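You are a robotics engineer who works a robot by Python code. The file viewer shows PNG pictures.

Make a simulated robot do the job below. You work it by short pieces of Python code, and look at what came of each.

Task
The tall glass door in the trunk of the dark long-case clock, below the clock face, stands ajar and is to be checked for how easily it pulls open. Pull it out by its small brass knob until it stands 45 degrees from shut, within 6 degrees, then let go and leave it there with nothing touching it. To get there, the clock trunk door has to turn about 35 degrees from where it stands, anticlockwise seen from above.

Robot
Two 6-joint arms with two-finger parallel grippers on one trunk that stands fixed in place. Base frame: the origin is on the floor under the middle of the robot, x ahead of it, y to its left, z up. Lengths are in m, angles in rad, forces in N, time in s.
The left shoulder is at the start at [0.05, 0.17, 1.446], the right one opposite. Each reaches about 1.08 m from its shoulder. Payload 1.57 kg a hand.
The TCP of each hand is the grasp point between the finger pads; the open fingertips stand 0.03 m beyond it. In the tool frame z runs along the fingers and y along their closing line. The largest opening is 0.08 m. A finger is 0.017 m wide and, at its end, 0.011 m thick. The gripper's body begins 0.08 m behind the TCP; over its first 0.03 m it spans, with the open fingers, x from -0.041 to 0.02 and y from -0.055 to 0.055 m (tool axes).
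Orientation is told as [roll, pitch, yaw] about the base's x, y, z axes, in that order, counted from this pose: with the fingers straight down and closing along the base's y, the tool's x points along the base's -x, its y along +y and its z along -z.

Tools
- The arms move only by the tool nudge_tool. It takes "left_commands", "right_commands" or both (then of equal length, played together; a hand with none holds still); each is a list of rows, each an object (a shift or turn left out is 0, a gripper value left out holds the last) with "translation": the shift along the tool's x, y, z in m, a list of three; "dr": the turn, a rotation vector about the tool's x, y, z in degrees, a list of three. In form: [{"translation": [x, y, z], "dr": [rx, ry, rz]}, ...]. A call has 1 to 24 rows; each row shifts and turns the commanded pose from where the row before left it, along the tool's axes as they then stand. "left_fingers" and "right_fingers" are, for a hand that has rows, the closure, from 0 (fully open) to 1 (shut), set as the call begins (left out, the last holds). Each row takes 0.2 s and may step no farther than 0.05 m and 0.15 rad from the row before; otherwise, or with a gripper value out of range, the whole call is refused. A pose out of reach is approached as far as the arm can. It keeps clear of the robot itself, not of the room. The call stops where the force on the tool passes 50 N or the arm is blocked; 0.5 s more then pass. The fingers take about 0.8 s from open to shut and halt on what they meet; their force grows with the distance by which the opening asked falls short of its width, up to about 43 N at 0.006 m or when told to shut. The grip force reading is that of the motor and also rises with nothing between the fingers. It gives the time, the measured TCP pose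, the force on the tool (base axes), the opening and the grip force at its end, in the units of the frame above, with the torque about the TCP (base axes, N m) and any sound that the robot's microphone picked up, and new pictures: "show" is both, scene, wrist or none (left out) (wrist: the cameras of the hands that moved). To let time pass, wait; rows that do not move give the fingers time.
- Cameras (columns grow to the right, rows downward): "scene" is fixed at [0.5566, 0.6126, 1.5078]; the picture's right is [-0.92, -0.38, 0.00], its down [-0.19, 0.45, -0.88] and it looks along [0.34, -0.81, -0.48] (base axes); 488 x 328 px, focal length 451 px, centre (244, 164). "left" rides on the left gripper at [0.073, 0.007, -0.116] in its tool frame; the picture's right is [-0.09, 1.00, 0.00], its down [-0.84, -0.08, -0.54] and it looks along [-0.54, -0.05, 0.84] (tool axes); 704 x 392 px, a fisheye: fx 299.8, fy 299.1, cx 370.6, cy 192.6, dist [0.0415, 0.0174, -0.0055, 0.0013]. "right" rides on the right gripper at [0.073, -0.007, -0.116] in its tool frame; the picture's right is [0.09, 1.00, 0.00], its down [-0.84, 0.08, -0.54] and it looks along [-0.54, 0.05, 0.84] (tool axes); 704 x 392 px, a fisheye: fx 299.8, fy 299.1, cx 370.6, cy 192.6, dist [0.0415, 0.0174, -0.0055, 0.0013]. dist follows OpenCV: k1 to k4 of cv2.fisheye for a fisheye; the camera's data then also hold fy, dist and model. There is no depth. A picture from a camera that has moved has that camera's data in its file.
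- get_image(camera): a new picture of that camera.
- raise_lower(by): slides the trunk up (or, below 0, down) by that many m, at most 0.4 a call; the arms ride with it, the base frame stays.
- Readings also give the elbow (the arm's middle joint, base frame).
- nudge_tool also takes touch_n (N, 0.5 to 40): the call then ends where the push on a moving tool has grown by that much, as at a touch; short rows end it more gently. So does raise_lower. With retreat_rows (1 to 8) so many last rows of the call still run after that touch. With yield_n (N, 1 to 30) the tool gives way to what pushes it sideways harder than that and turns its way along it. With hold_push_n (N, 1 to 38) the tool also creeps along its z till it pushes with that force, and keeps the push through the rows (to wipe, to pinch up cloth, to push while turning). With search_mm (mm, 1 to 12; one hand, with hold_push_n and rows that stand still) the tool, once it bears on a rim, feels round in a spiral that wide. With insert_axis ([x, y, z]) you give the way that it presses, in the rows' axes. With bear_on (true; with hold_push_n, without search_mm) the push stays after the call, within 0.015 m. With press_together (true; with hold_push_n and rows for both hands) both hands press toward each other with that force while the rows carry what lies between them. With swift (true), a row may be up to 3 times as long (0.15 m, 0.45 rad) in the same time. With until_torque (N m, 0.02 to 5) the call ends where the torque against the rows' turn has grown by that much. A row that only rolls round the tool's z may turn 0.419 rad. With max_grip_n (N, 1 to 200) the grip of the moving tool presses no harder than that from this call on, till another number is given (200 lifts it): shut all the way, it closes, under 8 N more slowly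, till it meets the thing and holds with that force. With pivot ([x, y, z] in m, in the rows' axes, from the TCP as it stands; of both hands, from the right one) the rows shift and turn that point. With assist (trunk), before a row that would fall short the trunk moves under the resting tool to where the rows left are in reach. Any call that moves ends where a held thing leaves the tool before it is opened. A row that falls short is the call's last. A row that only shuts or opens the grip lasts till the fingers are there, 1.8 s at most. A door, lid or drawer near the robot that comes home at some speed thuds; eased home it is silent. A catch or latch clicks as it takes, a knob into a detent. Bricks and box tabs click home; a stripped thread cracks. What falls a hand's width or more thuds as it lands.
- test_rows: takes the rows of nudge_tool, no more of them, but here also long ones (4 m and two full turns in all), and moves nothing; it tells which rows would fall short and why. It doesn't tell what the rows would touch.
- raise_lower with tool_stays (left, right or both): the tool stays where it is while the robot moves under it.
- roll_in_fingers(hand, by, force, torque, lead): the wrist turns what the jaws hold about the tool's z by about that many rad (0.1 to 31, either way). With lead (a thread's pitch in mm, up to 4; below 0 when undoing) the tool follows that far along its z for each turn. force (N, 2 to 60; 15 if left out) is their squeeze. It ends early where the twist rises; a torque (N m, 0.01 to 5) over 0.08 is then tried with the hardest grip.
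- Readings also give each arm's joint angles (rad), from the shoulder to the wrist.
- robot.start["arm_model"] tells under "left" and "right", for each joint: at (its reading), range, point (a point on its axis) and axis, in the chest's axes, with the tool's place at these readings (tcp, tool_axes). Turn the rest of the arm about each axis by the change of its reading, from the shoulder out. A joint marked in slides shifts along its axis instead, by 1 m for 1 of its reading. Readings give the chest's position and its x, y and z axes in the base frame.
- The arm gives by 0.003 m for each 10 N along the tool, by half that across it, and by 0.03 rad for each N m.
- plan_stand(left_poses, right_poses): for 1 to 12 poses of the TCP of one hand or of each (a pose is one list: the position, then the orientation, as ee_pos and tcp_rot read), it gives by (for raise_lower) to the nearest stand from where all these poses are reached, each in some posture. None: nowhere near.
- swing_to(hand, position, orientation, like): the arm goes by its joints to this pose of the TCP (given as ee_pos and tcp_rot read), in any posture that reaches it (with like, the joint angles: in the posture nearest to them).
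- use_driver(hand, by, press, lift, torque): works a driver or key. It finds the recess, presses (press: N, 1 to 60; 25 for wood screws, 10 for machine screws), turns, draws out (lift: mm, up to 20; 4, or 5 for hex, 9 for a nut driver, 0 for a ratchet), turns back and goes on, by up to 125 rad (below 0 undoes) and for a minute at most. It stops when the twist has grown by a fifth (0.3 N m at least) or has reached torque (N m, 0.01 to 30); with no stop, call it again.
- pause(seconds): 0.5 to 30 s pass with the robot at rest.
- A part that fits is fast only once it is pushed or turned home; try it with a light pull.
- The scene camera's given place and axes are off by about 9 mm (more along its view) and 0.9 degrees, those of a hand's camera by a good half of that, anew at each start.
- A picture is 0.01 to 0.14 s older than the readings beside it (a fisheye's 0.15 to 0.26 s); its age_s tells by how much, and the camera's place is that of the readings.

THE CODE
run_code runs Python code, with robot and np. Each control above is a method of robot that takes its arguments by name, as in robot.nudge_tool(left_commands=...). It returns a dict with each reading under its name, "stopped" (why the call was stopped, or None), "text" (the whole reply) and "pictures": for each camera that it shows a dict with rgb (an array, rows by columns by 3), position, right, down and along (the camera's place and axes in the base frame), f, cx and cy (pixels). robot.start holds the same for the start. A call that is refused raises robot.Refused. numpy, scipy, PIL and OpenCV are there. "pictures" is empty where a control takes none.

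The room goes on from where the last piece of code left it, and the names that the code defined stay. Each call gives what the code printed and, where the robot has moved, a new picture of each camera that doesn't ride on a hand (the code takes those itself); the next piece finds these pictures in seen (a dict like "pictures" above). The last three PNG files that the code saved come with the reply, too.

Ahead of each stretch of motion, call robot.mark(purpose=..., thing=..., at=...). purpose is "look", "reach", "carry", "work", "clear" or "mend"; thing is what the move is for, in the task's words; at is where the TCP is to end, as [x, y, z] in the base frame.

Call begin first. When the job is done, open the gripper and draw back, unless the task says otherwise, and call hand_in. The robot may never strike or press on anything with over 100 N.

Request:
begin()

```text
The code runs in /workdir/runs/start0.
t: 0.0
left_ee_pos: [0.7944, 0.169, 1.2246]
left_tcp_rot: [-0.001, 0.002, 0.001]
left_wrist_force: [0.4, 0.1, -0.3]
left_wrist_torque: [-0.02, 0.0, 0.0]
left_opening: 0.08
left_finger_force: 0.0
left_joint angles: [0.0, 0.0, 0.159, 0.183, 0.0, -1.571, 0.0]
left_elbow: [0.6946, 0.1694, 1.4482]
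right_ee_pos: [0.5605, -0.1016, 1.2236]
right_tcp_rot: [-0.001, 0.002, 0.001]
right_wrist_force: [-0.2, -0.1, -0.3]
right_wrist_torque: [0.0, -0.02, -0.03]
right_opening: 0.0799
right_finger_force: 0.2
right_joint angles: [-0.134, 0.0, 0.056, 0.056, 0.0, -1.571, 0.134]
right_elbow: [0.4576, -0.1145, 1.445]
trunk travel left (down, up): [-0.951, 0.019]
chest position: [0.0026, 0.0002, 1.445]
chest axes: [[1.0, 0.0, -0.0014], [0.0, 1.0, -0.0001], [0.0014, 0.0001, 1.0]]
at 0 s; pictures: scene
```

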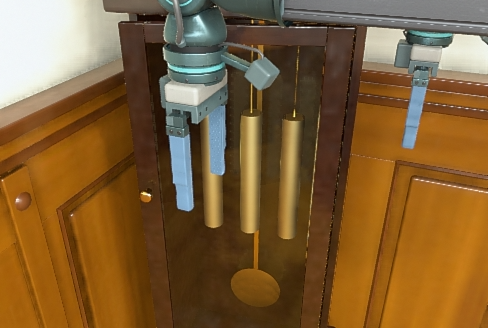

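```python
import json
from PIL import Image
s=robot.start
print({k:v for k,v in s.items() if k not in('pictures','text')})
P={}
for c in ['scene','left','right']:
    r=robot.get_image(camera=c)
    p=r['pictures'][c]; P[c]=p
    print(c,{k:v for k,v in p.items() if k!='rgb'})
    im=Image.fromarray(p['rgb']); im=im.resize((im.width*2,im.height*2),Image.LANCZOS); im.save(f'{c}0.png')
```

```text
{'stopped': None, 't': 0.0, 'left_ee_pos': [0.7944, 0.169, 1.2246], 'left_tcp_rot': [-0.001, 0.002, 0.001], 'left_wrist_force': [0.4, 0.1, -0.3], 'left_wrist_torque': [-0.02, 0.0, 0.0], 'left_opening': 0.08, 'left_finger_force': 0.0, 'left_joint angles': [0.0, 0.0, 0.159, 0.183, 0.0, -1.571, 0.0], 'left_elbow': [0.6946, 0.1694, 1.4482], 'right_ee_pos': [0.5605, -0.1016, 1.2236], 'right_tcp_rot': [-0.001, 0.002, 0.001], 'right_wrist_force': [-0.2, -0.1, -0.3], 'right_wrist_torque': [0.0, -0.02, -0.03], 'right_opening': 0.0799, 'right_finger_force': 0.2, 'right_joint angles': [-0.134, 0.0, 0.056, 0.056, 0.0, -1.571, 0.134], 'right_elbow': [0.4576, -0.1145, 1.445], 'trunk travel left (down, up)': [-0.951, 0.019], 'chest position': [0.0026, 0.0002, 1.445], 'chest axes': [[1.0, 0.0, -0.0014], [0.0, 1.0, -0.0001], [0.0014, 0.0001, 1.0]], 'arm_model': {'left': {'at': [0.0, 0.0, 0.15848, 0.18343, 0.0, -1.57045, 0.0], 'range': [[-1.8675, 1.8675], [0.0, 0.0], [0.0, 0.24435], [0.0, 0.24435], [-2.86234, 2.86234], [-2.00713, 2.00713], [-3.00197, 3.00197]], 'point': [[0.0481, 0.1699, -0.1092], [0.0479, 0.1699, 0.0008], [0.4863, 0.1699, 0.0014], [0.6898, 0.1699, 0.0017], [0.6898, 0.1699, 0.0017], [0.7898, 0.1699, 0.0019], [0.79, 0.1699, -0.0631]], 'axis': [[-0.0014, -0.0001, 1.0], [0.0, 0.0, 0.0], [1.0, 0.0, 0.0015], [1.0, 0.0, 0.0015], [-1.0, 0.0, -0.0015], [0.0, -1.0, -0.0002], [-0.0018, -0.0002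, 1.0]], 'slides': [False, False, True, True, False, False, False], 'tcp': [0.7902, 0.1699, -0.2181], 'tool_axes': [[-1.0, 0.0001, -0.0018], [0.0, 1.0, 0.0002], [0.0018, 0.0002, -1.0]]}, 'right': {'at': [-0.13491, 0.00017, 0.05637, 0.05637, -0.00017, -1.57045, 0.13491], 'range': [[-1.8675, 1.8675], [0.0, 0.0], [0.0, 0.24435], [0.0, 0.24435], [-2.86234, 2.86234], [-2.00713, 2.00713], [-3.00197, 3.00197]], 'point': [[0.0481, -0.1701, -0.1092], [0.0479, -0.1701, 0.0008], [0.3813, -0.1249, 0.0013], [0.457, -0.1146, 0.0014], [0.457, -0.1146, 0.0014], [0.5561, -0.1012, 0.0015], [0.5562, -0.1012, -0.0635]], 'axis': [[0.0014, 0.0001, -1.0], [0.0, 0.0, 0.0], [0.9909, 0.1345, 0.0015], [0.9909, 0.1345, 0.0015], [0.9909, 0.1345, 0.0015], [0.1345, -0.9909, 0.0002], [0.0019, 0.0, -1.0]], 'slides': [False, False, True, True, False, False, False], 'tcp': [0.5565, -0.1011, -0.2185], 'tool_axes': [[-1.0, 0.0, -0.0019], [0.0, 1.0, 0.0], [0.0019, 0.0, -1.0]]}}}
scene {'position': array([0.5566, 0.6126, 1.5078]), 'right': array([-0.9235, -0.3837,  0.    ]), 'down': array([-0.1852,  0.4458, -0.8758]), 'along': array([ 0.336 , -0.8087, -0.4827]), 'f': 450.6, 'cx': 244.0, 'cy': 164.0, 'age_s': 0.014}
left {'position': array([0.7207, 0.1766, 1.3414]), 'right': array([ 9.110e-02,  9.958e-01, -2.000e-04]), 'down': array([ 0.8374, -0.0766,  0.5412]), 'along': array([ 0.5389, -0.0495, -0.8409]), 'f': 299.8, 'cx': 370.6, 'cy': 192.6, 'fy': 299.1, 'dist': array([ 0.0415,  0.0174, -0.0055,  0.0013]), 'model': 'fisheye', 'age_s': 0.232}
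right {'position': array([ 0.4869, -0.1072,  1.3414]), 'right': array([-9.320e-02,  9.957e-01,  8.000e-04]), 'down': array([0.8374, 0.078 , 0.5411]), 'along': array([ 0.5387,  0.0511, -0.8409]), 'f': 299.8, 'cx': 370.6, 'cy': 192.6, 'fy': 299.1, 'dist': array([ 0.0415,  0.0174, -0.0055,  0.0013]), 'model': 'fisheye', 'age_s': 0.191}
at 0 s; pictures: scene0.png, left0.png, right0.png
```

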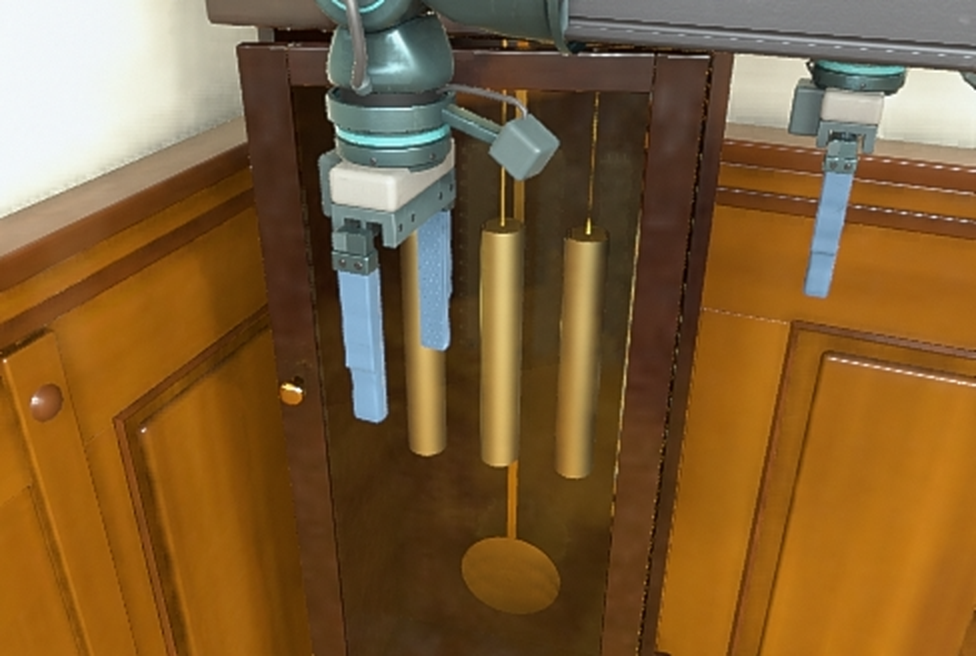

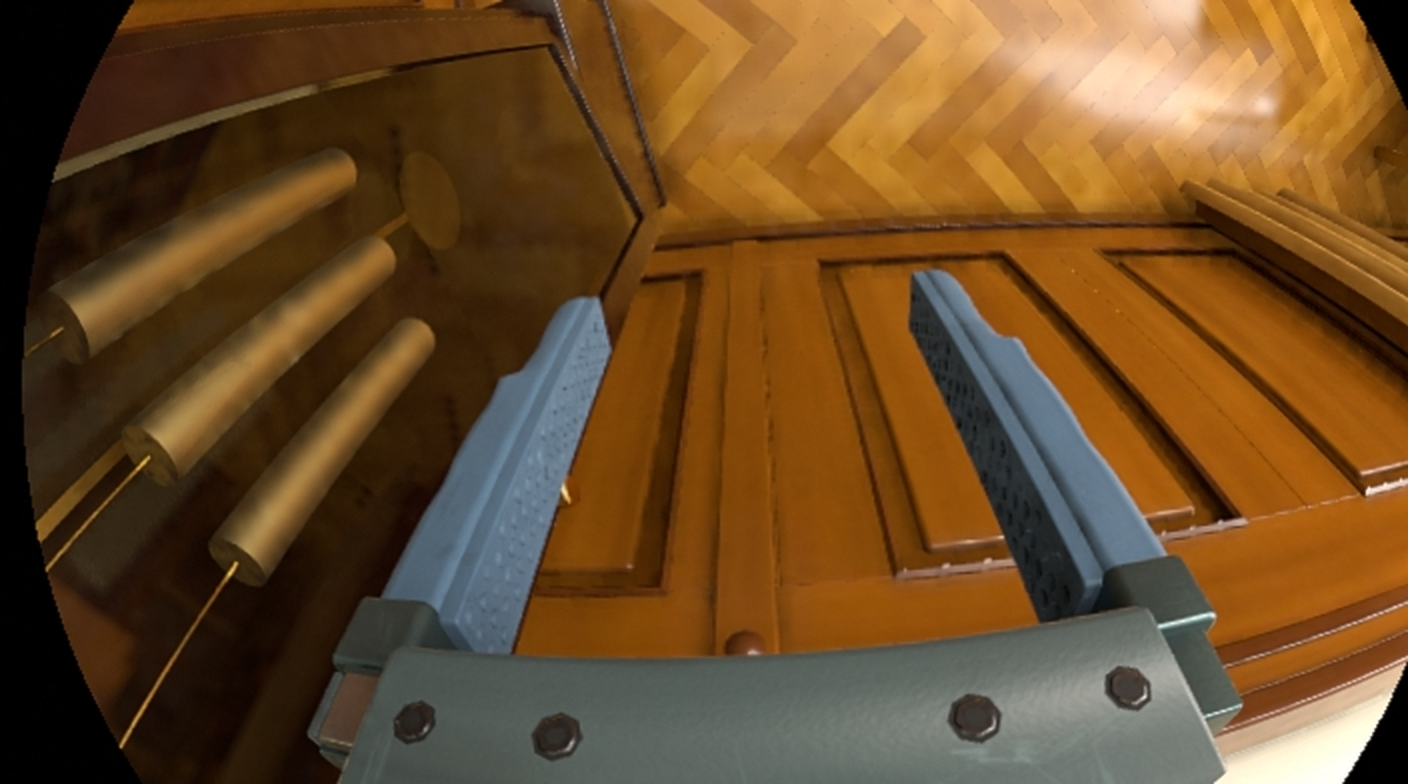

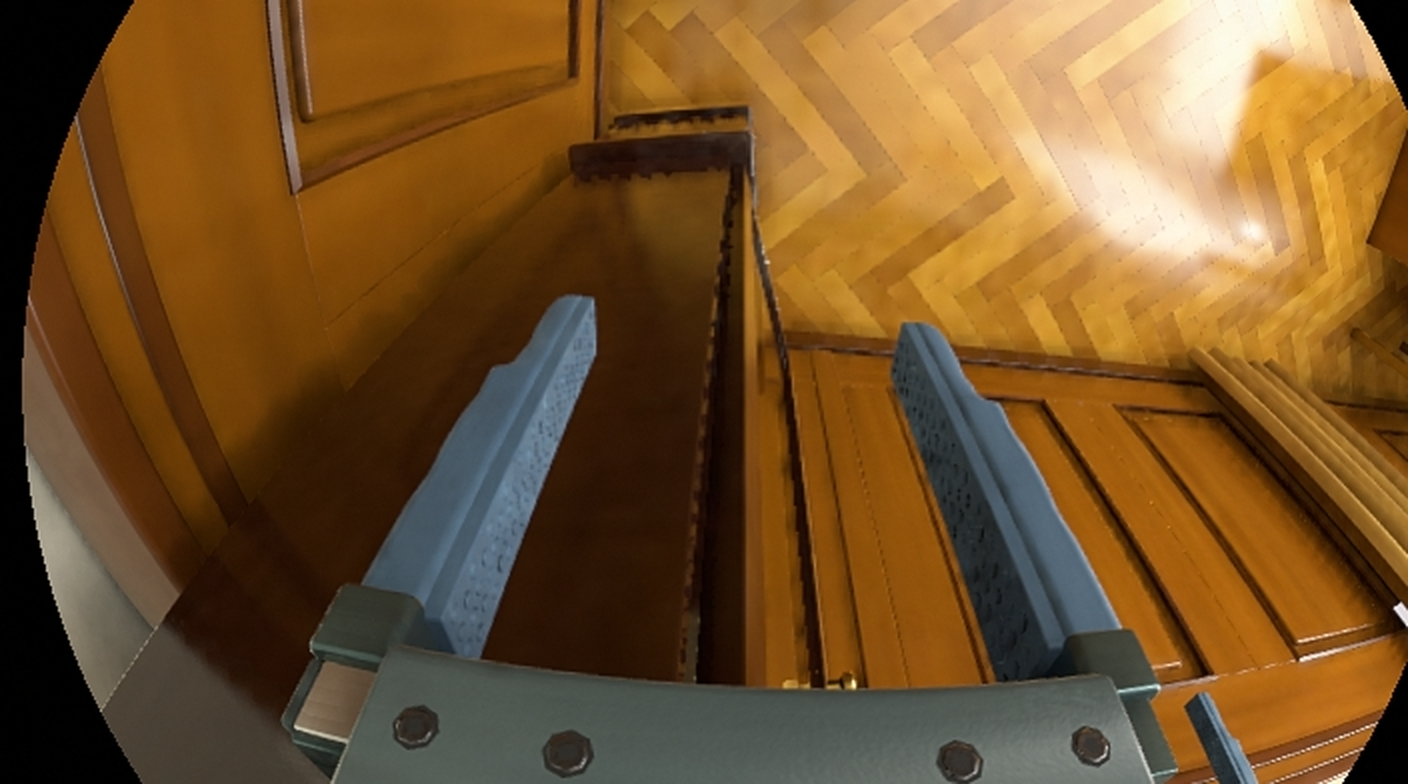

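```python
import cv2
def ray(p,u,v):
    if p.get('model')=='fisheye':
        K=np.array([[p['f'],0,p['cx']],[0,p['fy'],p['cy']],[0,0,1]])
        x=(u-p['cx'])/p['f']; y=(v-p['cy'])/p['fy']; td=np.hypot(x,y); k=p['dist']; t=td
        for _ in range(30):
            f=t*(1+k[0]*t**2+k[1]*t**4+k[2]*t**6+k[3]*t**8)-td
            t-=f/(1+3*k[0]*t**2+5*k[1]*t**4+7*k[2]*t**6+9*k[3]*t**8)
        d=np.array([np.sin(t)*x/td,np.sin(t)*y/td,np.cos(t)])
    else:
        d=np.array([(u-p['cx'])/p['f'],(v-p['cy'])/p['f'],1])
    d=d[0]*p['right']+d[1]*p['down']+d[2]*p['along']
    return np.array(p['position']),d/np.linalg.norm(d)
def proj(p,X):
    X=np.array(X,float)-p['position']; x,y,z=X@p['right'],X@p['down'],X@p['along']
    if p.get('model')=='fisheye':
        r=np.hypot(x,y); t=np.arctan2(r,z); k=p['dist']; td=t*(1+k[0]*t**2+k[1]*t**4+k[2]*t**6+k[3]*t**8)
        return np.array([p['cx']+p['f']*td*x/r,p['cy']+p['fy']*td*y/r])
    return np.array([p['cx']+p['f']*x/z,p['cy']+p['f']*y/z])
def tri(rs):
    A=np.zeros((3,3));b=np.zeros(3)
    for o,d in rs:
        M=np.eye(3)-np.outer(d,d);A+=M;b+=M@o
    X=np.linalg.solve(A,b)
    return X,[np.linalg.norm(np.cross(X-o,d)) for o,d in rs]
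def crop(p,box,k,name,gamma=1.0):
    a=p['rgb'] if isinstance(p,dict) else p
    a=(255*(a/255.)**gamma).astype(np.uint8)
    im=Image.fromarray(a).crop(box); im=im.resize((im.width*k,im.height*k),Image.BICUBIC); im.save(name)
crop(P['scene'],(100,0,400,230),5,'a.png',0.7)
crop(P['left'],(250,220,320,280),12,'b.png',0.8)
crop(P['right'],(330,290,460,360),10,'c.png',0.8)
print(tri([ray(P['scene'],145.5,196),ray(P['left'],284,246),ray(P['right'],424,341)]))
```

```text
(array([0.98471433, 0.039143  , 1.05754479]), [np.float64(0.004994948596237029), np.float64(0.007085536379956046), np.float64(0.002675319721250375)])
at 0 s; pictures: a.png, b.png, c.png
```

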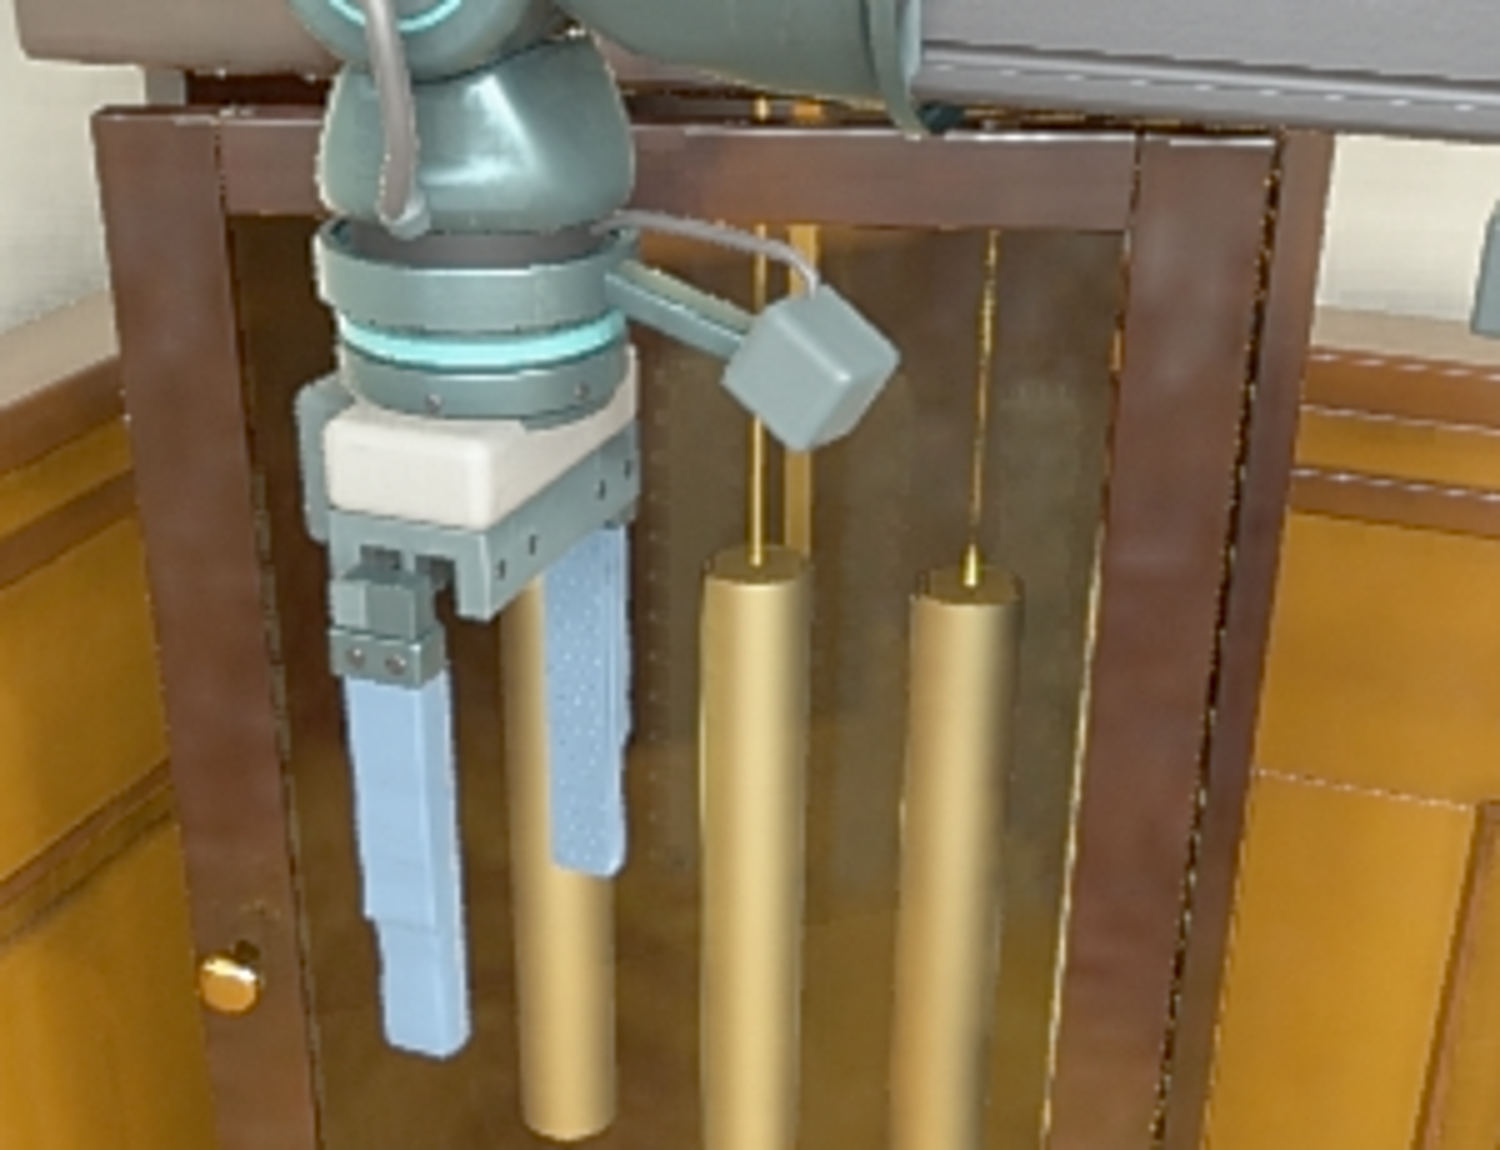

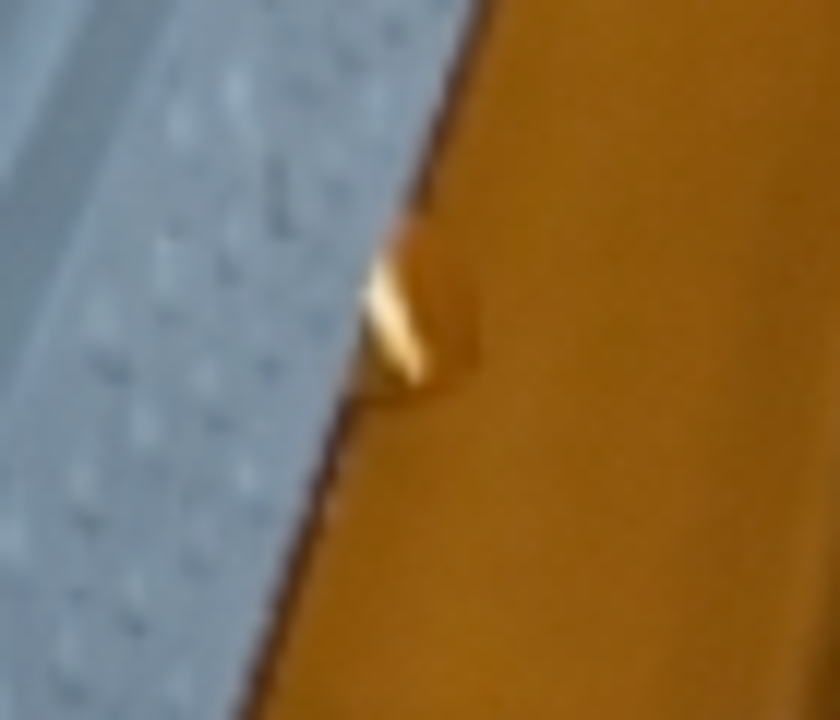

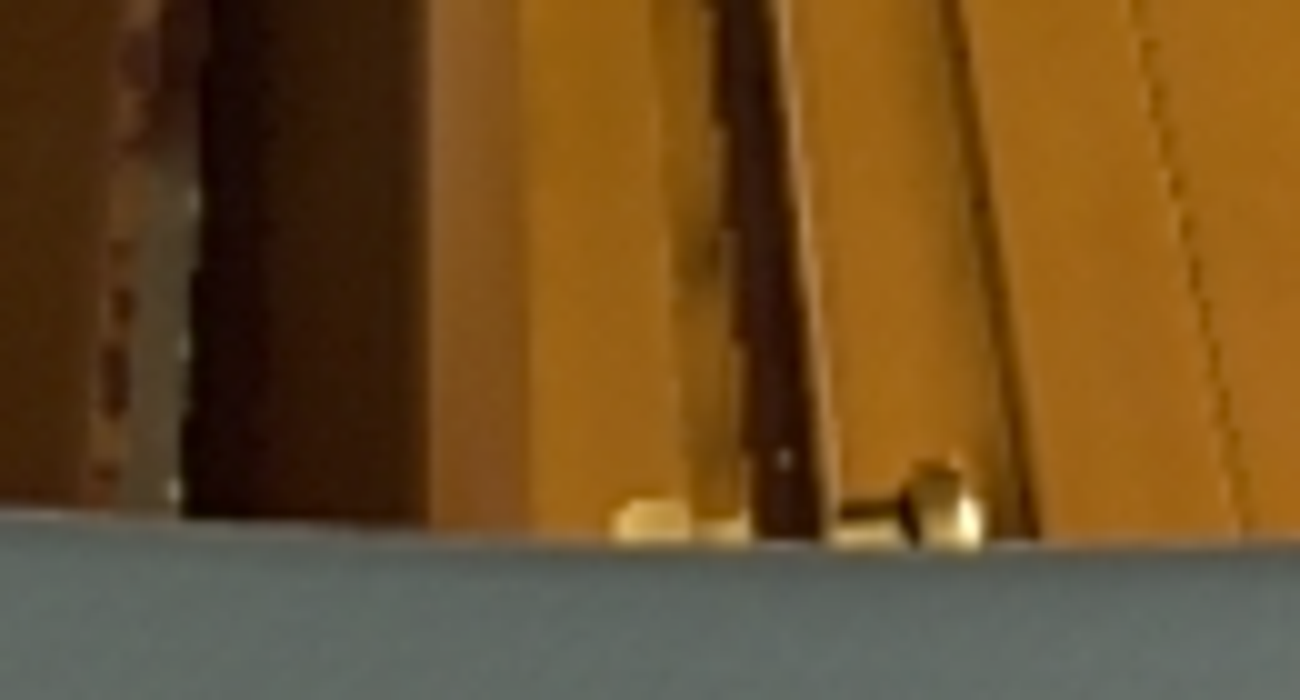

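```python
def onz(p,u,v,z):
    o,d=ray(p,u,v); return o+d*(z-o[2])/d[2]
def az(p,u,v):
    o,d=ray(p,u,v); return np.degrees(np.arctan2(d[1],d[0]))
def projN(p,X):
    X=X-p['position']; x,y,z=X@p['right'],X@p['down'],X@p['along']
    if p.get('model')=='fisheye':
        r=np.hypot(x,y)+1e-12; t=np.arctan2(r,z); k=p['dist']; td=t*(1+k[0]*t**2+k[1]*t**4+k[2]*t**6+k[3]*t**8)
        return p['cx']+p['f']*td*x/r,p['cy']+p['fy']*td*y/r
    return p['cx']+p['f']*x/z,p['cy']+p['f']*y/z
def topview(p,z,xr,yr,res,name,gamma=0.7):
    xs=np.arange(xr[1],xr[0],-res); ys=np.arange(yr[1],yr[0],-res)
    Y,X=np.meshgrid(ys,xs); G=np.stack([X,Y,np.full_like(X,z)],-1)
    u,v=projN(p,G); a=cv2.remap(p['rgb'],u.astype(np.float32),v.astype(np.float32),cv2.INTER_CUBIC)
    a=(255*(a/255.)**gamma).astype(np.uint8)
    Image.fromarray(a).save(name)
topview(P['left'],0,(0.4,1.6),(-0.6,1.2),0.0015,'a.png')
topview(P['right'],0,(0.4,1.6),(-0.6,1.2),0.0015,'b.png')
crop(P['right'],(270,30,430,190),7,'c.png',0.7)
for z in [1.28,1.3,1.32,1.34]:
    a=onz(P['scene'],118.5,23,z);b=onz(P['scene'],355,28.7,z);print(z,a,b,np.degrees(np.arctan2(*(a-b)[[1,0]])),np.linalg.norm(a-b))
```

```text
1.28 [ 1.26753365 -0.30595708  1.28      ] [ 0.72674595 -0.46258321  1.28      ] 16.152385415979136 0.5630124946929178
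1.3 [ 1.20511629 -0.22531116  1.3       ] [ 0.71180777 -0.36818608  1.3       ] 16.152385415979133 0.5135820737365597
1.32 [ 1.14269894 -0.14466523  1.32      ] [ 0.69686958 -0.27378896  1.32      ] 16.152385415979136 0.46415165278020154
1.34 [ 1.08028159 -0.06401931  1.34      ] [ 0.68193139 -0.17939184  1.34      ] 16.152385415979147 0.41472123182384363
at 0 s; pictures: a.png, b.png, c.png
```

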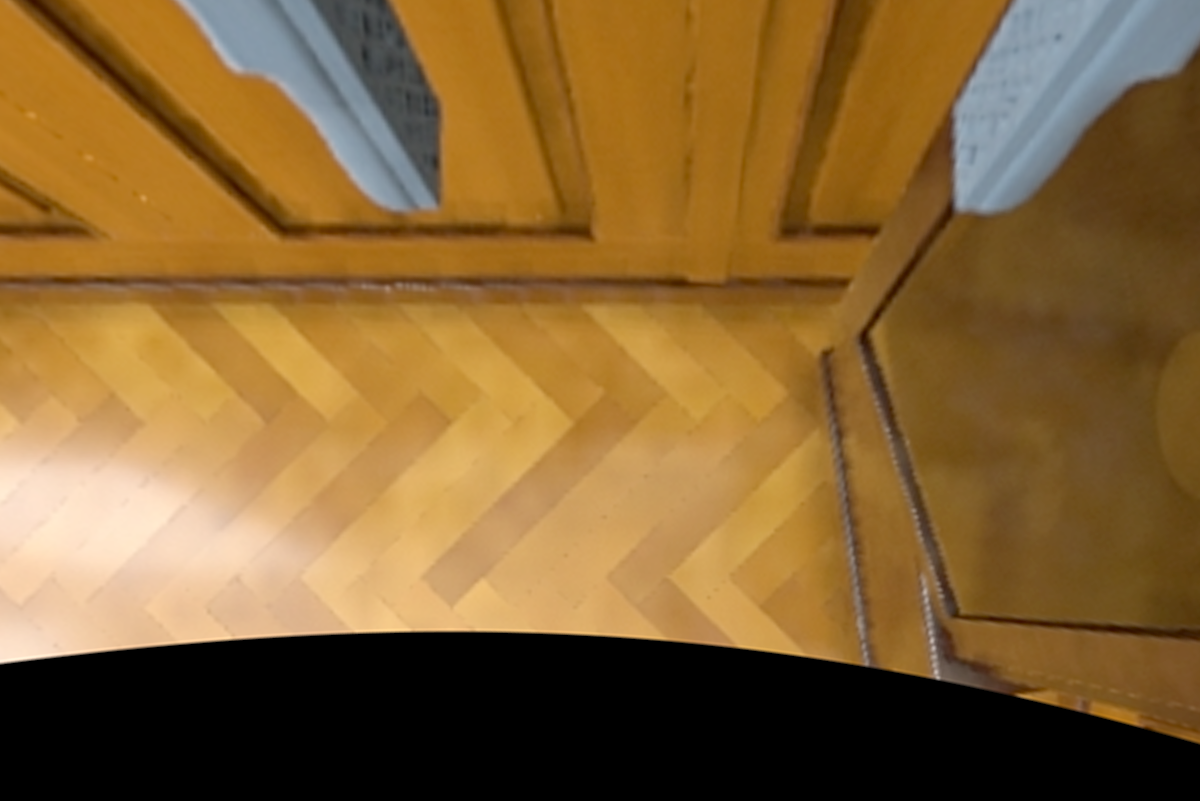

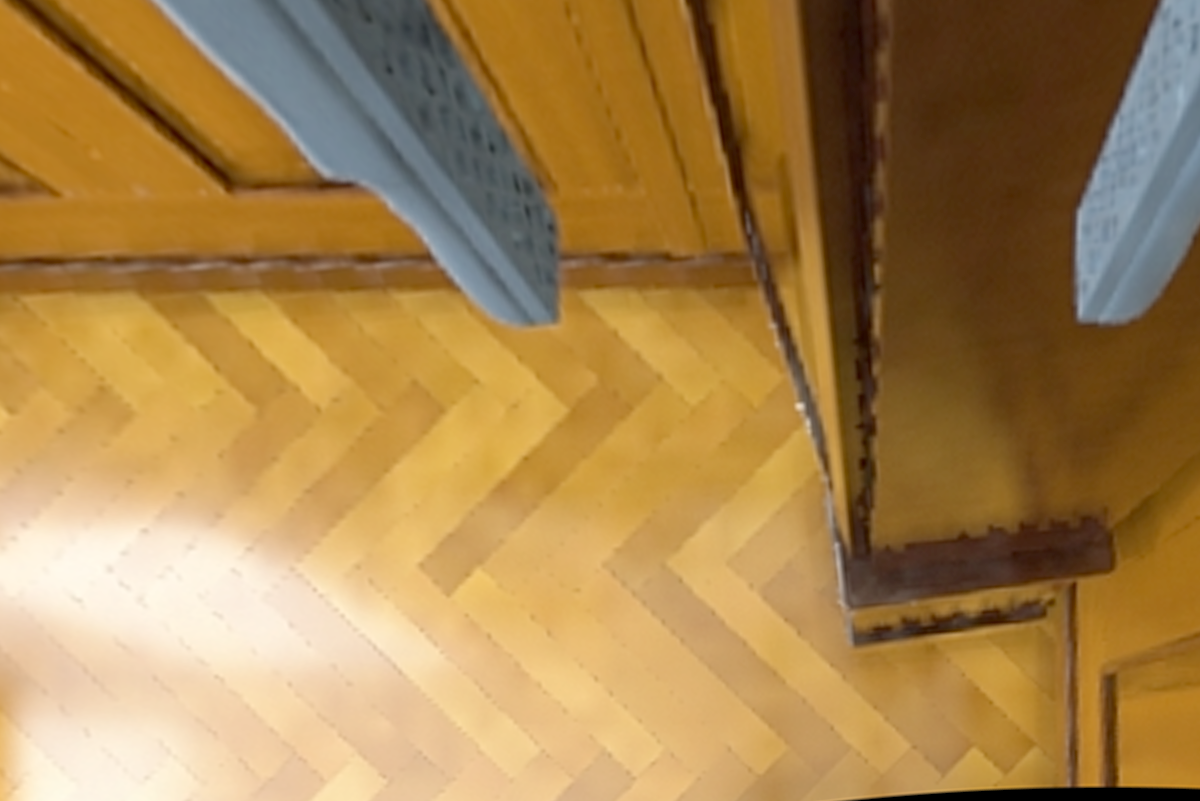

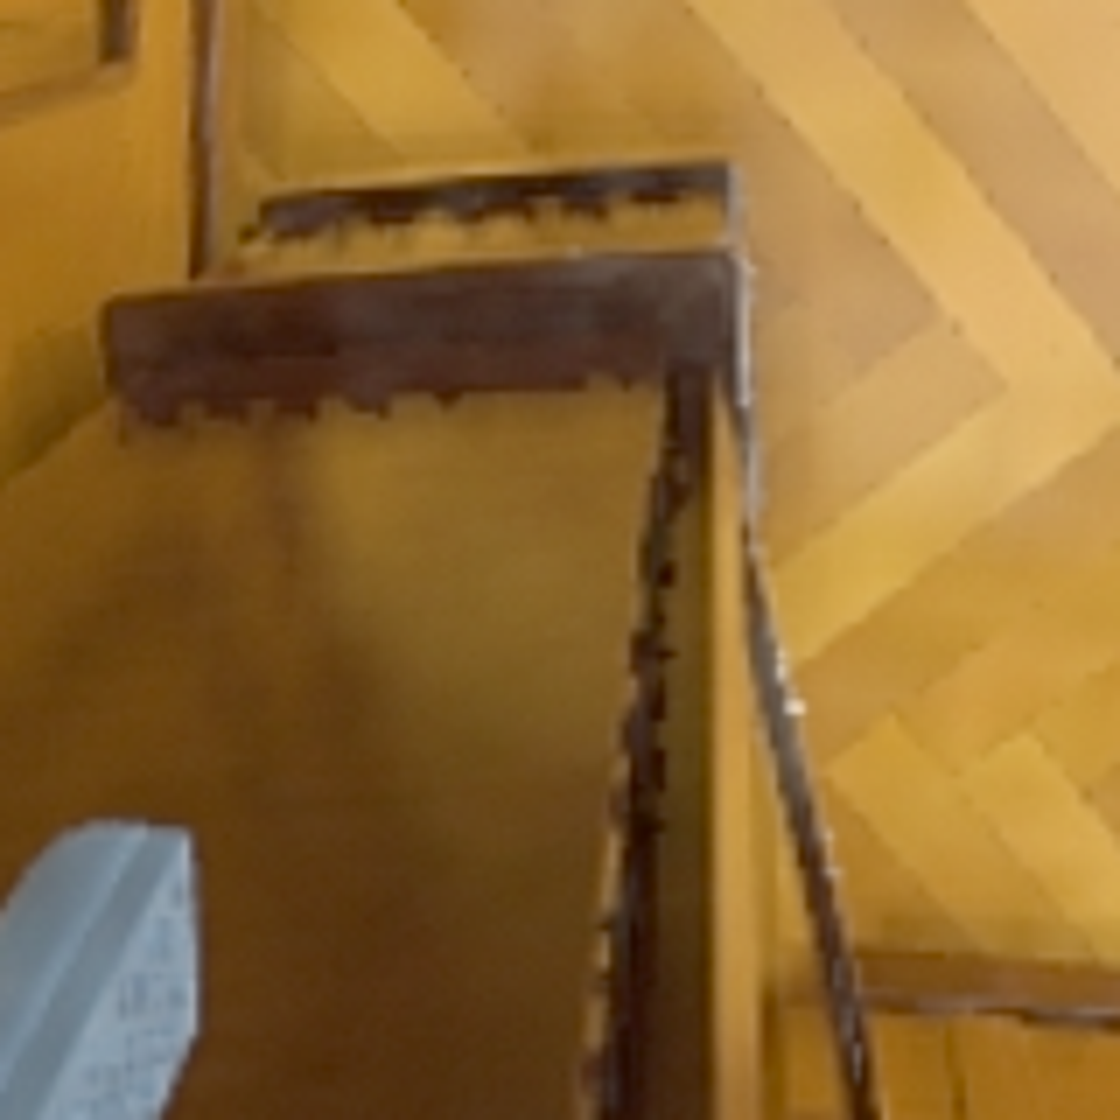

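```python
def x2d(l):
    A=np.zeros((2,2));b=np.zeros(2)
    for p,u,v in l:
        o,d=ray(p,u,v); d=d[:2]/np.linalg.norm(d[:2]); M=np.eye(2)-np.outer(d,d);A+=M;b+=M@o[:2]
    return np.linalg.solve(A,b)
S,L,Rr=P['scene'],P['left'],P['right']
print('az scene hinge',az(S,354.5,29),az(S,331,228),'free',az(S,118.5,24),az(S,143,228))
print('az right', az(Rr,373,330),az(Rr,371.5,100),az(Rr,350,300),az(Rr,341,330),az(Rr,411.5,330))
print('hinge front',x2d([(S,342,140),(Rr,373,320)]))
print('free front',x2d([(S,138,185),(Rr,411.5,330)]),x2d([(L,277,261),(Rr,411.5,330)]))
print('case corner',x2d([(S,354,125),(Rr,341,330)]))
crop(L,(20,0,350,170),4,'a.png',0.7)
for uv in [(60,24),(140,14),(230,8),(27,88),(160,42),(272,24)]: print(uv,az(L,*uv),x2d([(L,*uv),(Rr,373,320)]))
# check scene calibration with finger tips
for X in [[0.7944,0.169+0.045,1.2246-0.03],[0.7944,0.169-0.045,1.2246-0.03],[0.5605,-0.1016+0.045,1.2236-0.03]]: print(proj(S,X))
print(proj(Rr,[0.7944,0.169-0.045,1.2246-0.03]))
```

```text
az scene hinge -80.95282912715139 -80.89094043386682 free -52.24615932834371 -51.917423805985806
az right 5.889655107989652 6.161596182070697 0.604474463728239 -0.9351184400734432 14.078339169080007
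hinge front [ 0.66760696 -0.08850826]
free front [1.01509396 0.02526089] [1.00054529 0.02161236]
case corner [ 0.65380044 -0.10992421]
(60, 24) -103.55329200059121 [ 0.65651573 -0.0896555 ]
(140, 14) -103.34688001767665 [ 0.65755531 -0.08954797]
(230, 8) -103.96639046187775 [ 0.65442719 -0.08987153]
(27, 88) -94.16802396581808 [ 0.70163693 -0.08498831]
(160, 42) -95.18073617589413 [ 0.69693821 -0.08547433]
(272, 24) -95.1812379379982 [ 0.69693587 -0.08547457]
[189.72131765 206.79742939]
[220.87865075 172.95289134]
[408.34122812 148.50177038]
[536.55267367 353.78519386]
at 0 s; pictures: a.png
```

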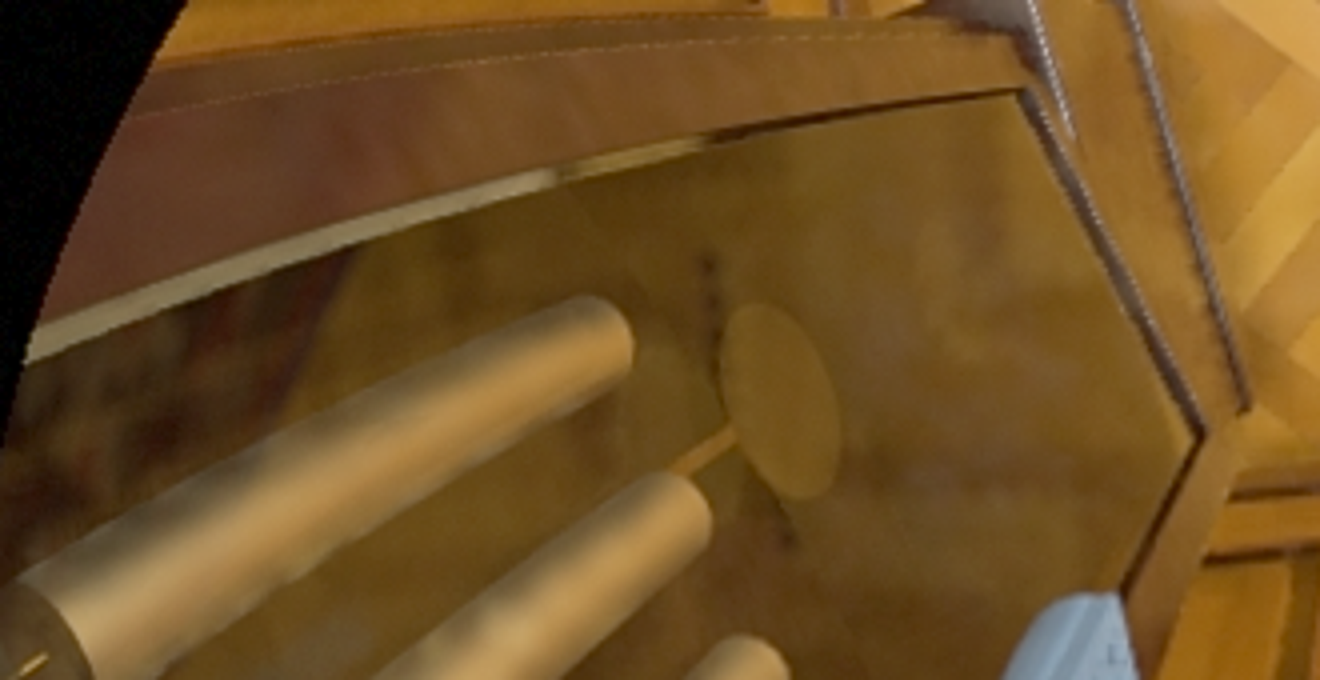

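```python
from scipy.spatial.transform import Rotation as Rot, Slerp
R0=np.diag([-1.,1,-1])
def RM(rpy): return Rot.from_euler('xyz',rpy).as_matrix()@R0
def rows_from(p,R,poses):
    rows=[]
    for q,Q in poses:
        rows.append({'translation':(R.T@(np.array(q)-p)).tolist(),'dr':np.degrees(Rot.from_matrix(R.T@Q).as_rotvec()).tolist()})
        p,R=np.array(q),Q
    return rows
knob=np.array([0.981,0.040,1.057]); a0=np.radians(18); H=np.array([0.665,-0.103,0])
nrm=lambda a:np.array([-np.sin(a),np.cos(a),0])
pre=knob+0.085*nrm(a0)
def about(p,da,H=H):
    return H+Rot.from_euler('z',da).apply(p-H)
g=knob+0.018*nrm(a0); da=np.radians(35)
poses=[list(pre)+[-np.pi/2,0,a0],list(g)+[-np.pi/2,0,a0],list(about(g,da))+[-np.pi/2,0,a0+da],list(about(pre,da))+[-np.pi/2,0,a0+da]]
print(np.round(poses,3))
print(robot.plan_stand(left_poses=poses)['text'])
def swing_path(p0,rpy0,pre,N=16):
    Rs=RM(rpy0); wz=(p0-0.22*Rs[:,2])[2]; out=[]
    for i in range(1,N+1):
        t=i/N; s_=0.5*t+0.5*(3*t*t-2*t**3)
        Q=RM(np.array(rpy0)*(1-s_)+s_*np.array([-np.pi/2,0,a0]))
        q=p0*(1-s_)+pre*s_; q[2]=wz+0.22*Q[2,2]; out.append((q,Q))
    return out
p0=np.array(s['left_ee_pos']); path=swing_path(p0,s['left_tcp_rot'],pre)
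rows=rows_from(p0,RM(s['left_tcp_rot']),path)
print(path[-1][0],max(np.linalg.norm(r['dr']) for r in rows),max(np.linalg.norm(r['translation']) for r in rows))
print(robot.test_rows(left_commands=rows)['text'])
```

```text
[[ 0.955  0.121  1.057 -1.571  0.     0.314]
 [ 0.975  0.057  1.057 -1.571  0.     0.314]
 [ 0.827  0.206  1.057 -1.571  0.     0.925]
 [ 0.774  0.247  1.057 -1.571  0.     0.925]]
by: None
[0.95473356 0.1208398  1.44459945] 7.144150804285934 0.02559066332487023
every row is in reach
at 0 s; pictures: scene
```

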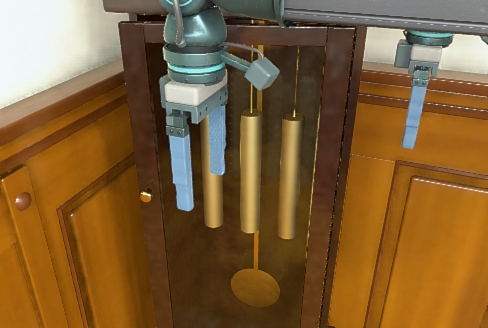

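```python
for q in poses: print(robot.plan_stand(left_poses=[q])['text'])
for z in [1.445,1.40,1.345,1.245,1.145,1.10,1.07,1.045,1.0]:
    print(z,robot.plan_stand(left_poses=[q[:2]+[z]+q[3:] for q in poses])['text'])
zz=path[-1][0][2]
pp=[path[3],path[7],path[11],path[15]]+[(np.r_[about(g,d)[:2],zz],RM([-np.pi/2,0,a0+d])) for d in np.linspace(0,da,8)]+[(np.r_[about(pre,da)[:2],zz],RM([-np.pi/2,0,a0+da]))]
print(robot.test_rows(left_commands=rows_from(p0,RM(s['left_tcp_rot']),pp))['text'])
print(robot.test_rows(left_commands=rows_from(p0,RM(s['left_tcp_rot']),[(g,RM([-np.pi/2,0,a0]))]))['text'])
```

```text
by: None
by: None
by: None
by: None
1.445 by: None
1.4 by: None
1.345 by: None
1.245 by: None
1.145 by: None
1.1 by: None
1.07 by: None
1.045 by: None
1.0 by: None
left hand would fall short: row 1, 2 (row 1: the arm can't take that pose from this posture; short by 0.03 m and 0.262 rad; another posture of the arm reaches the last pose; with assist the robot looks for a place from which the rows are in reach)
left hand would fall short: row 1 (row 1: the arm can't take that pose from this posture; short by 0.269 m and 1.588 rad; no clear posture reaches the last pose from here; with assist the robot looks for a place from which the rows are in reach)
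at 0 s; pictures: scene
```

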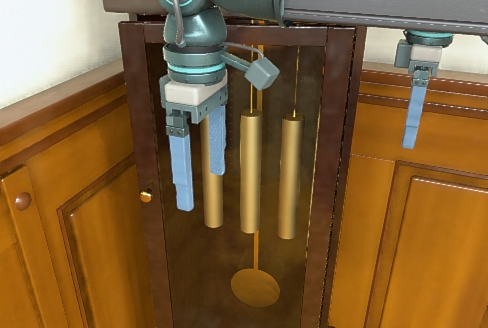

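```python
robot.mark(purpose='reach',thing='small brass knob of the clock trunk door',at=[float(v) for v in g])
r=robot.raise_lower(by=-0.388)
print(r['text'])
P1={}
for c in ['scene','left','right']:
    p=robot.get_image(camera=c)['pictures'][c]; P1[c]=p
    if c!='scene': crop(p,(0,0,704,392),2,f'{c}1.png',0.8)
```

```text
t: 5.0
left_ee_pos: [0.7935, 0.1694, 0.8352]
left_tcp_rot: [-0.001, 0.002, 0.001]
left_wrist_force: [0.2, 0.5, 0.3]
left_wrist_torque: [-0.01, 0.0, -0.01]
left_opening: 0.08
left_finger_force: 0.0
left_joint angles: [0.0, 0.0, 0.159, 0.183, 0.0, -1.571, 0.0]
left_elbow: [0.6922, 0.1713, 1.061]
right_ee_pos: [0.5589, -0.1008, 0.8363]
right_tcp_rot: [-0.001, 0.002, 0.001]
right_wrist_force: [-0.1, -0.2, -0.3]
right_wrist_torque: [0.04, 0.01, 0.03]
right_opening: 0.0799
right_finger_force: 0.1
right_joint angles: [-0.134, 0.0, 0.056, 0.056, 0.0, -1.571, 0.134]
right_elbow: [0.4571, -0.1133, 1.057]
trunk travel left (down, up): [-0.563, 0.407]
chest position: [0.0013, 0.0006, 1.057]
chest axes: [[1.0, 0.0, -0.0014], [0.0, 1.0, -0.0001], [0.0014, 0.0001, 1.0]]
at 5 s; pictures: scene, left1.png, right1.png
```

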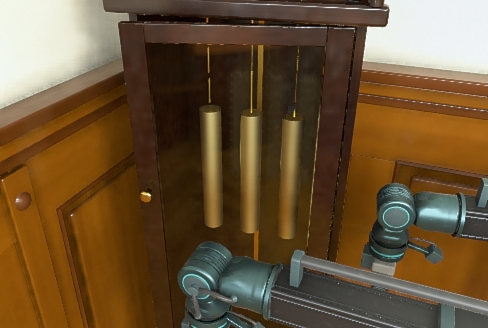

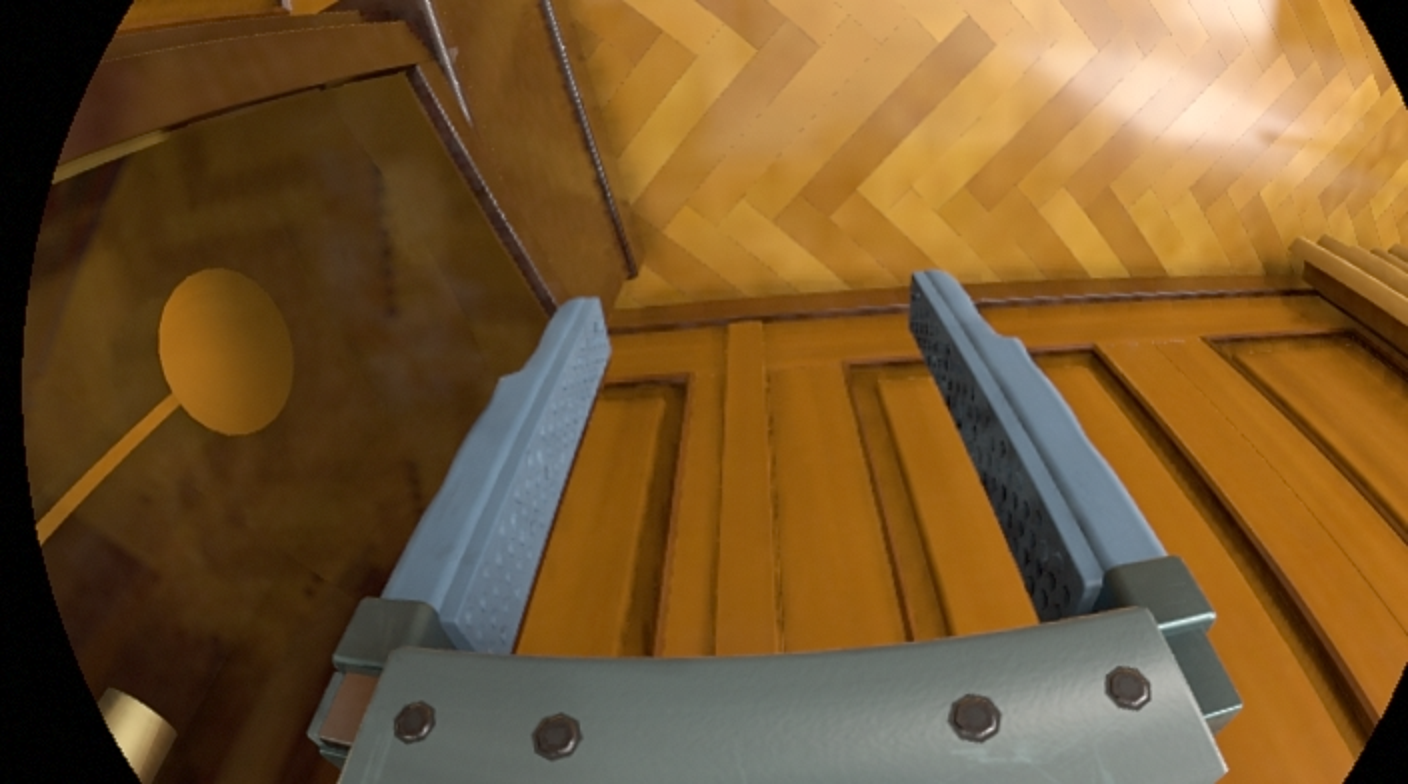

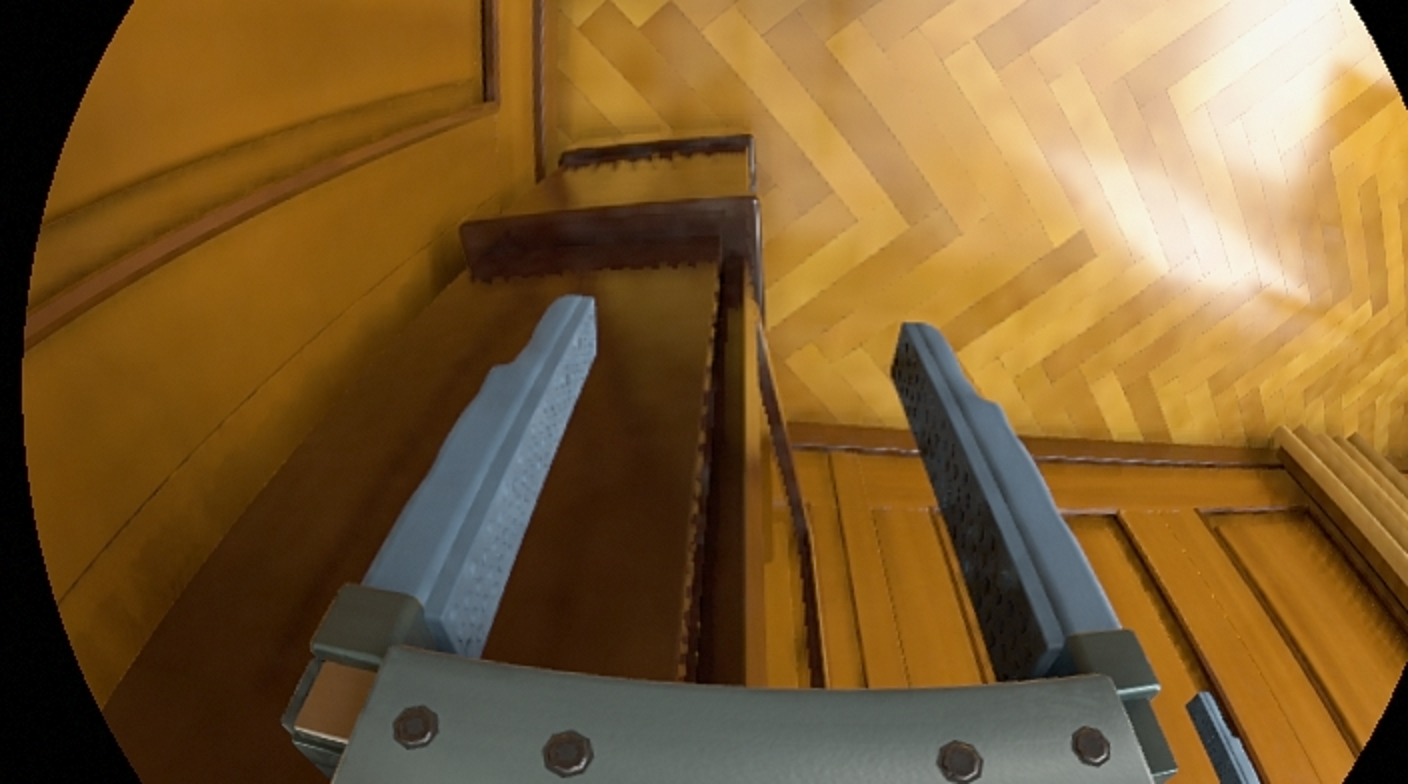

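```python
p0=np.array(r['left_ee_pos']); path=swing_path(p0,r['left_tcp_rot'],pre)
rows=rows_from(p0,RM(r['left_tcp_rot']),path)
t=robot.test_rows(left_commands=rows)['text']; print(t)
if 'every row' in t:
    r=robot.nudge_tool(left_commands=rows,left_fingers=0.4)
    print(r['text'])
    P2={c:robot.get_image(camera=c)['pictures'][c] for c in ['scene','left']}
    crop(P2['left'],(0,0,704,392),2,'left2.png',0.8)
    crop(P2['scene'],(80,150,240,310),6,'scene2.png',0.8)
    print(proj(P2['left'],knob),{k:v for k,v in P2['left'].items() if k!='rgb'})
```

```text
every row is in reach
t: 8.8
left_ee_pos: [0.955, 0.1201, 1.0549]
left_tcp_rot: [-1.573, -0.005, 0.313]
left_wrist_force: [0.1, 0.7, -0.1]
left_wrist_torque: [-0.01, 0.02, 0.0]
left_opening: 0.0481
left_finger_force: 0.1
left_joint angles: [0.187, 0.0, 0.215, 0.237, 1.571, -1.447, -0.005]
left_elbow: [0.7876, 0.3125, 1.0584]
right_ee_pos: [0.559, -0.1005, 0.8362]
right_tcp_rot: [-0.001, 0.002, 0.001]
right_wrist_force: [-0.2, -0.1, -0.1]
right_wrist_torque: [-0.01, 0.0, 0.0]
right_opening: 0.0799
right_finger_force: 0.0
right_joint angles: [-0.134, 0.0, 0.056, 0.056, 0.0, -1.571, 0.134]
right_elbow: [0.4571, -0.1133, 1.057]
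left joints allow a turn about the tool's z of: [2.967, -2.967]
trunk travel left (down, up): [-0.563, 0.407]
chest position: [0.0015, 0.0008, 1.057]
chest axes: [[1.0, 0.0, -0.0016], [0.0, 1.0, -0.0003], [0.0016, 0.0003, 1.0]]
[369.43271572 126.02890455] {'position': array([0.8506, 0.208 , 1.0492]), 'right': array([ 0.091 ,  0.0293, -0.9954]), 'down': array([0.6304, 0.7721, 0.0804]), 'along': array([ 0.7709, -0.6349,  0.0518]), 'f': 299.8, 'cx': 370.6, 'cy': 192.6, 'fy': 299.1, 'dist': array([ 0.0415,  0.0174, -0.0055,  0.0013]), 'model': 'fisheye', 'age_s': 0.229}
at 9 s; pictures: scene, left2.png, scene2.png
```

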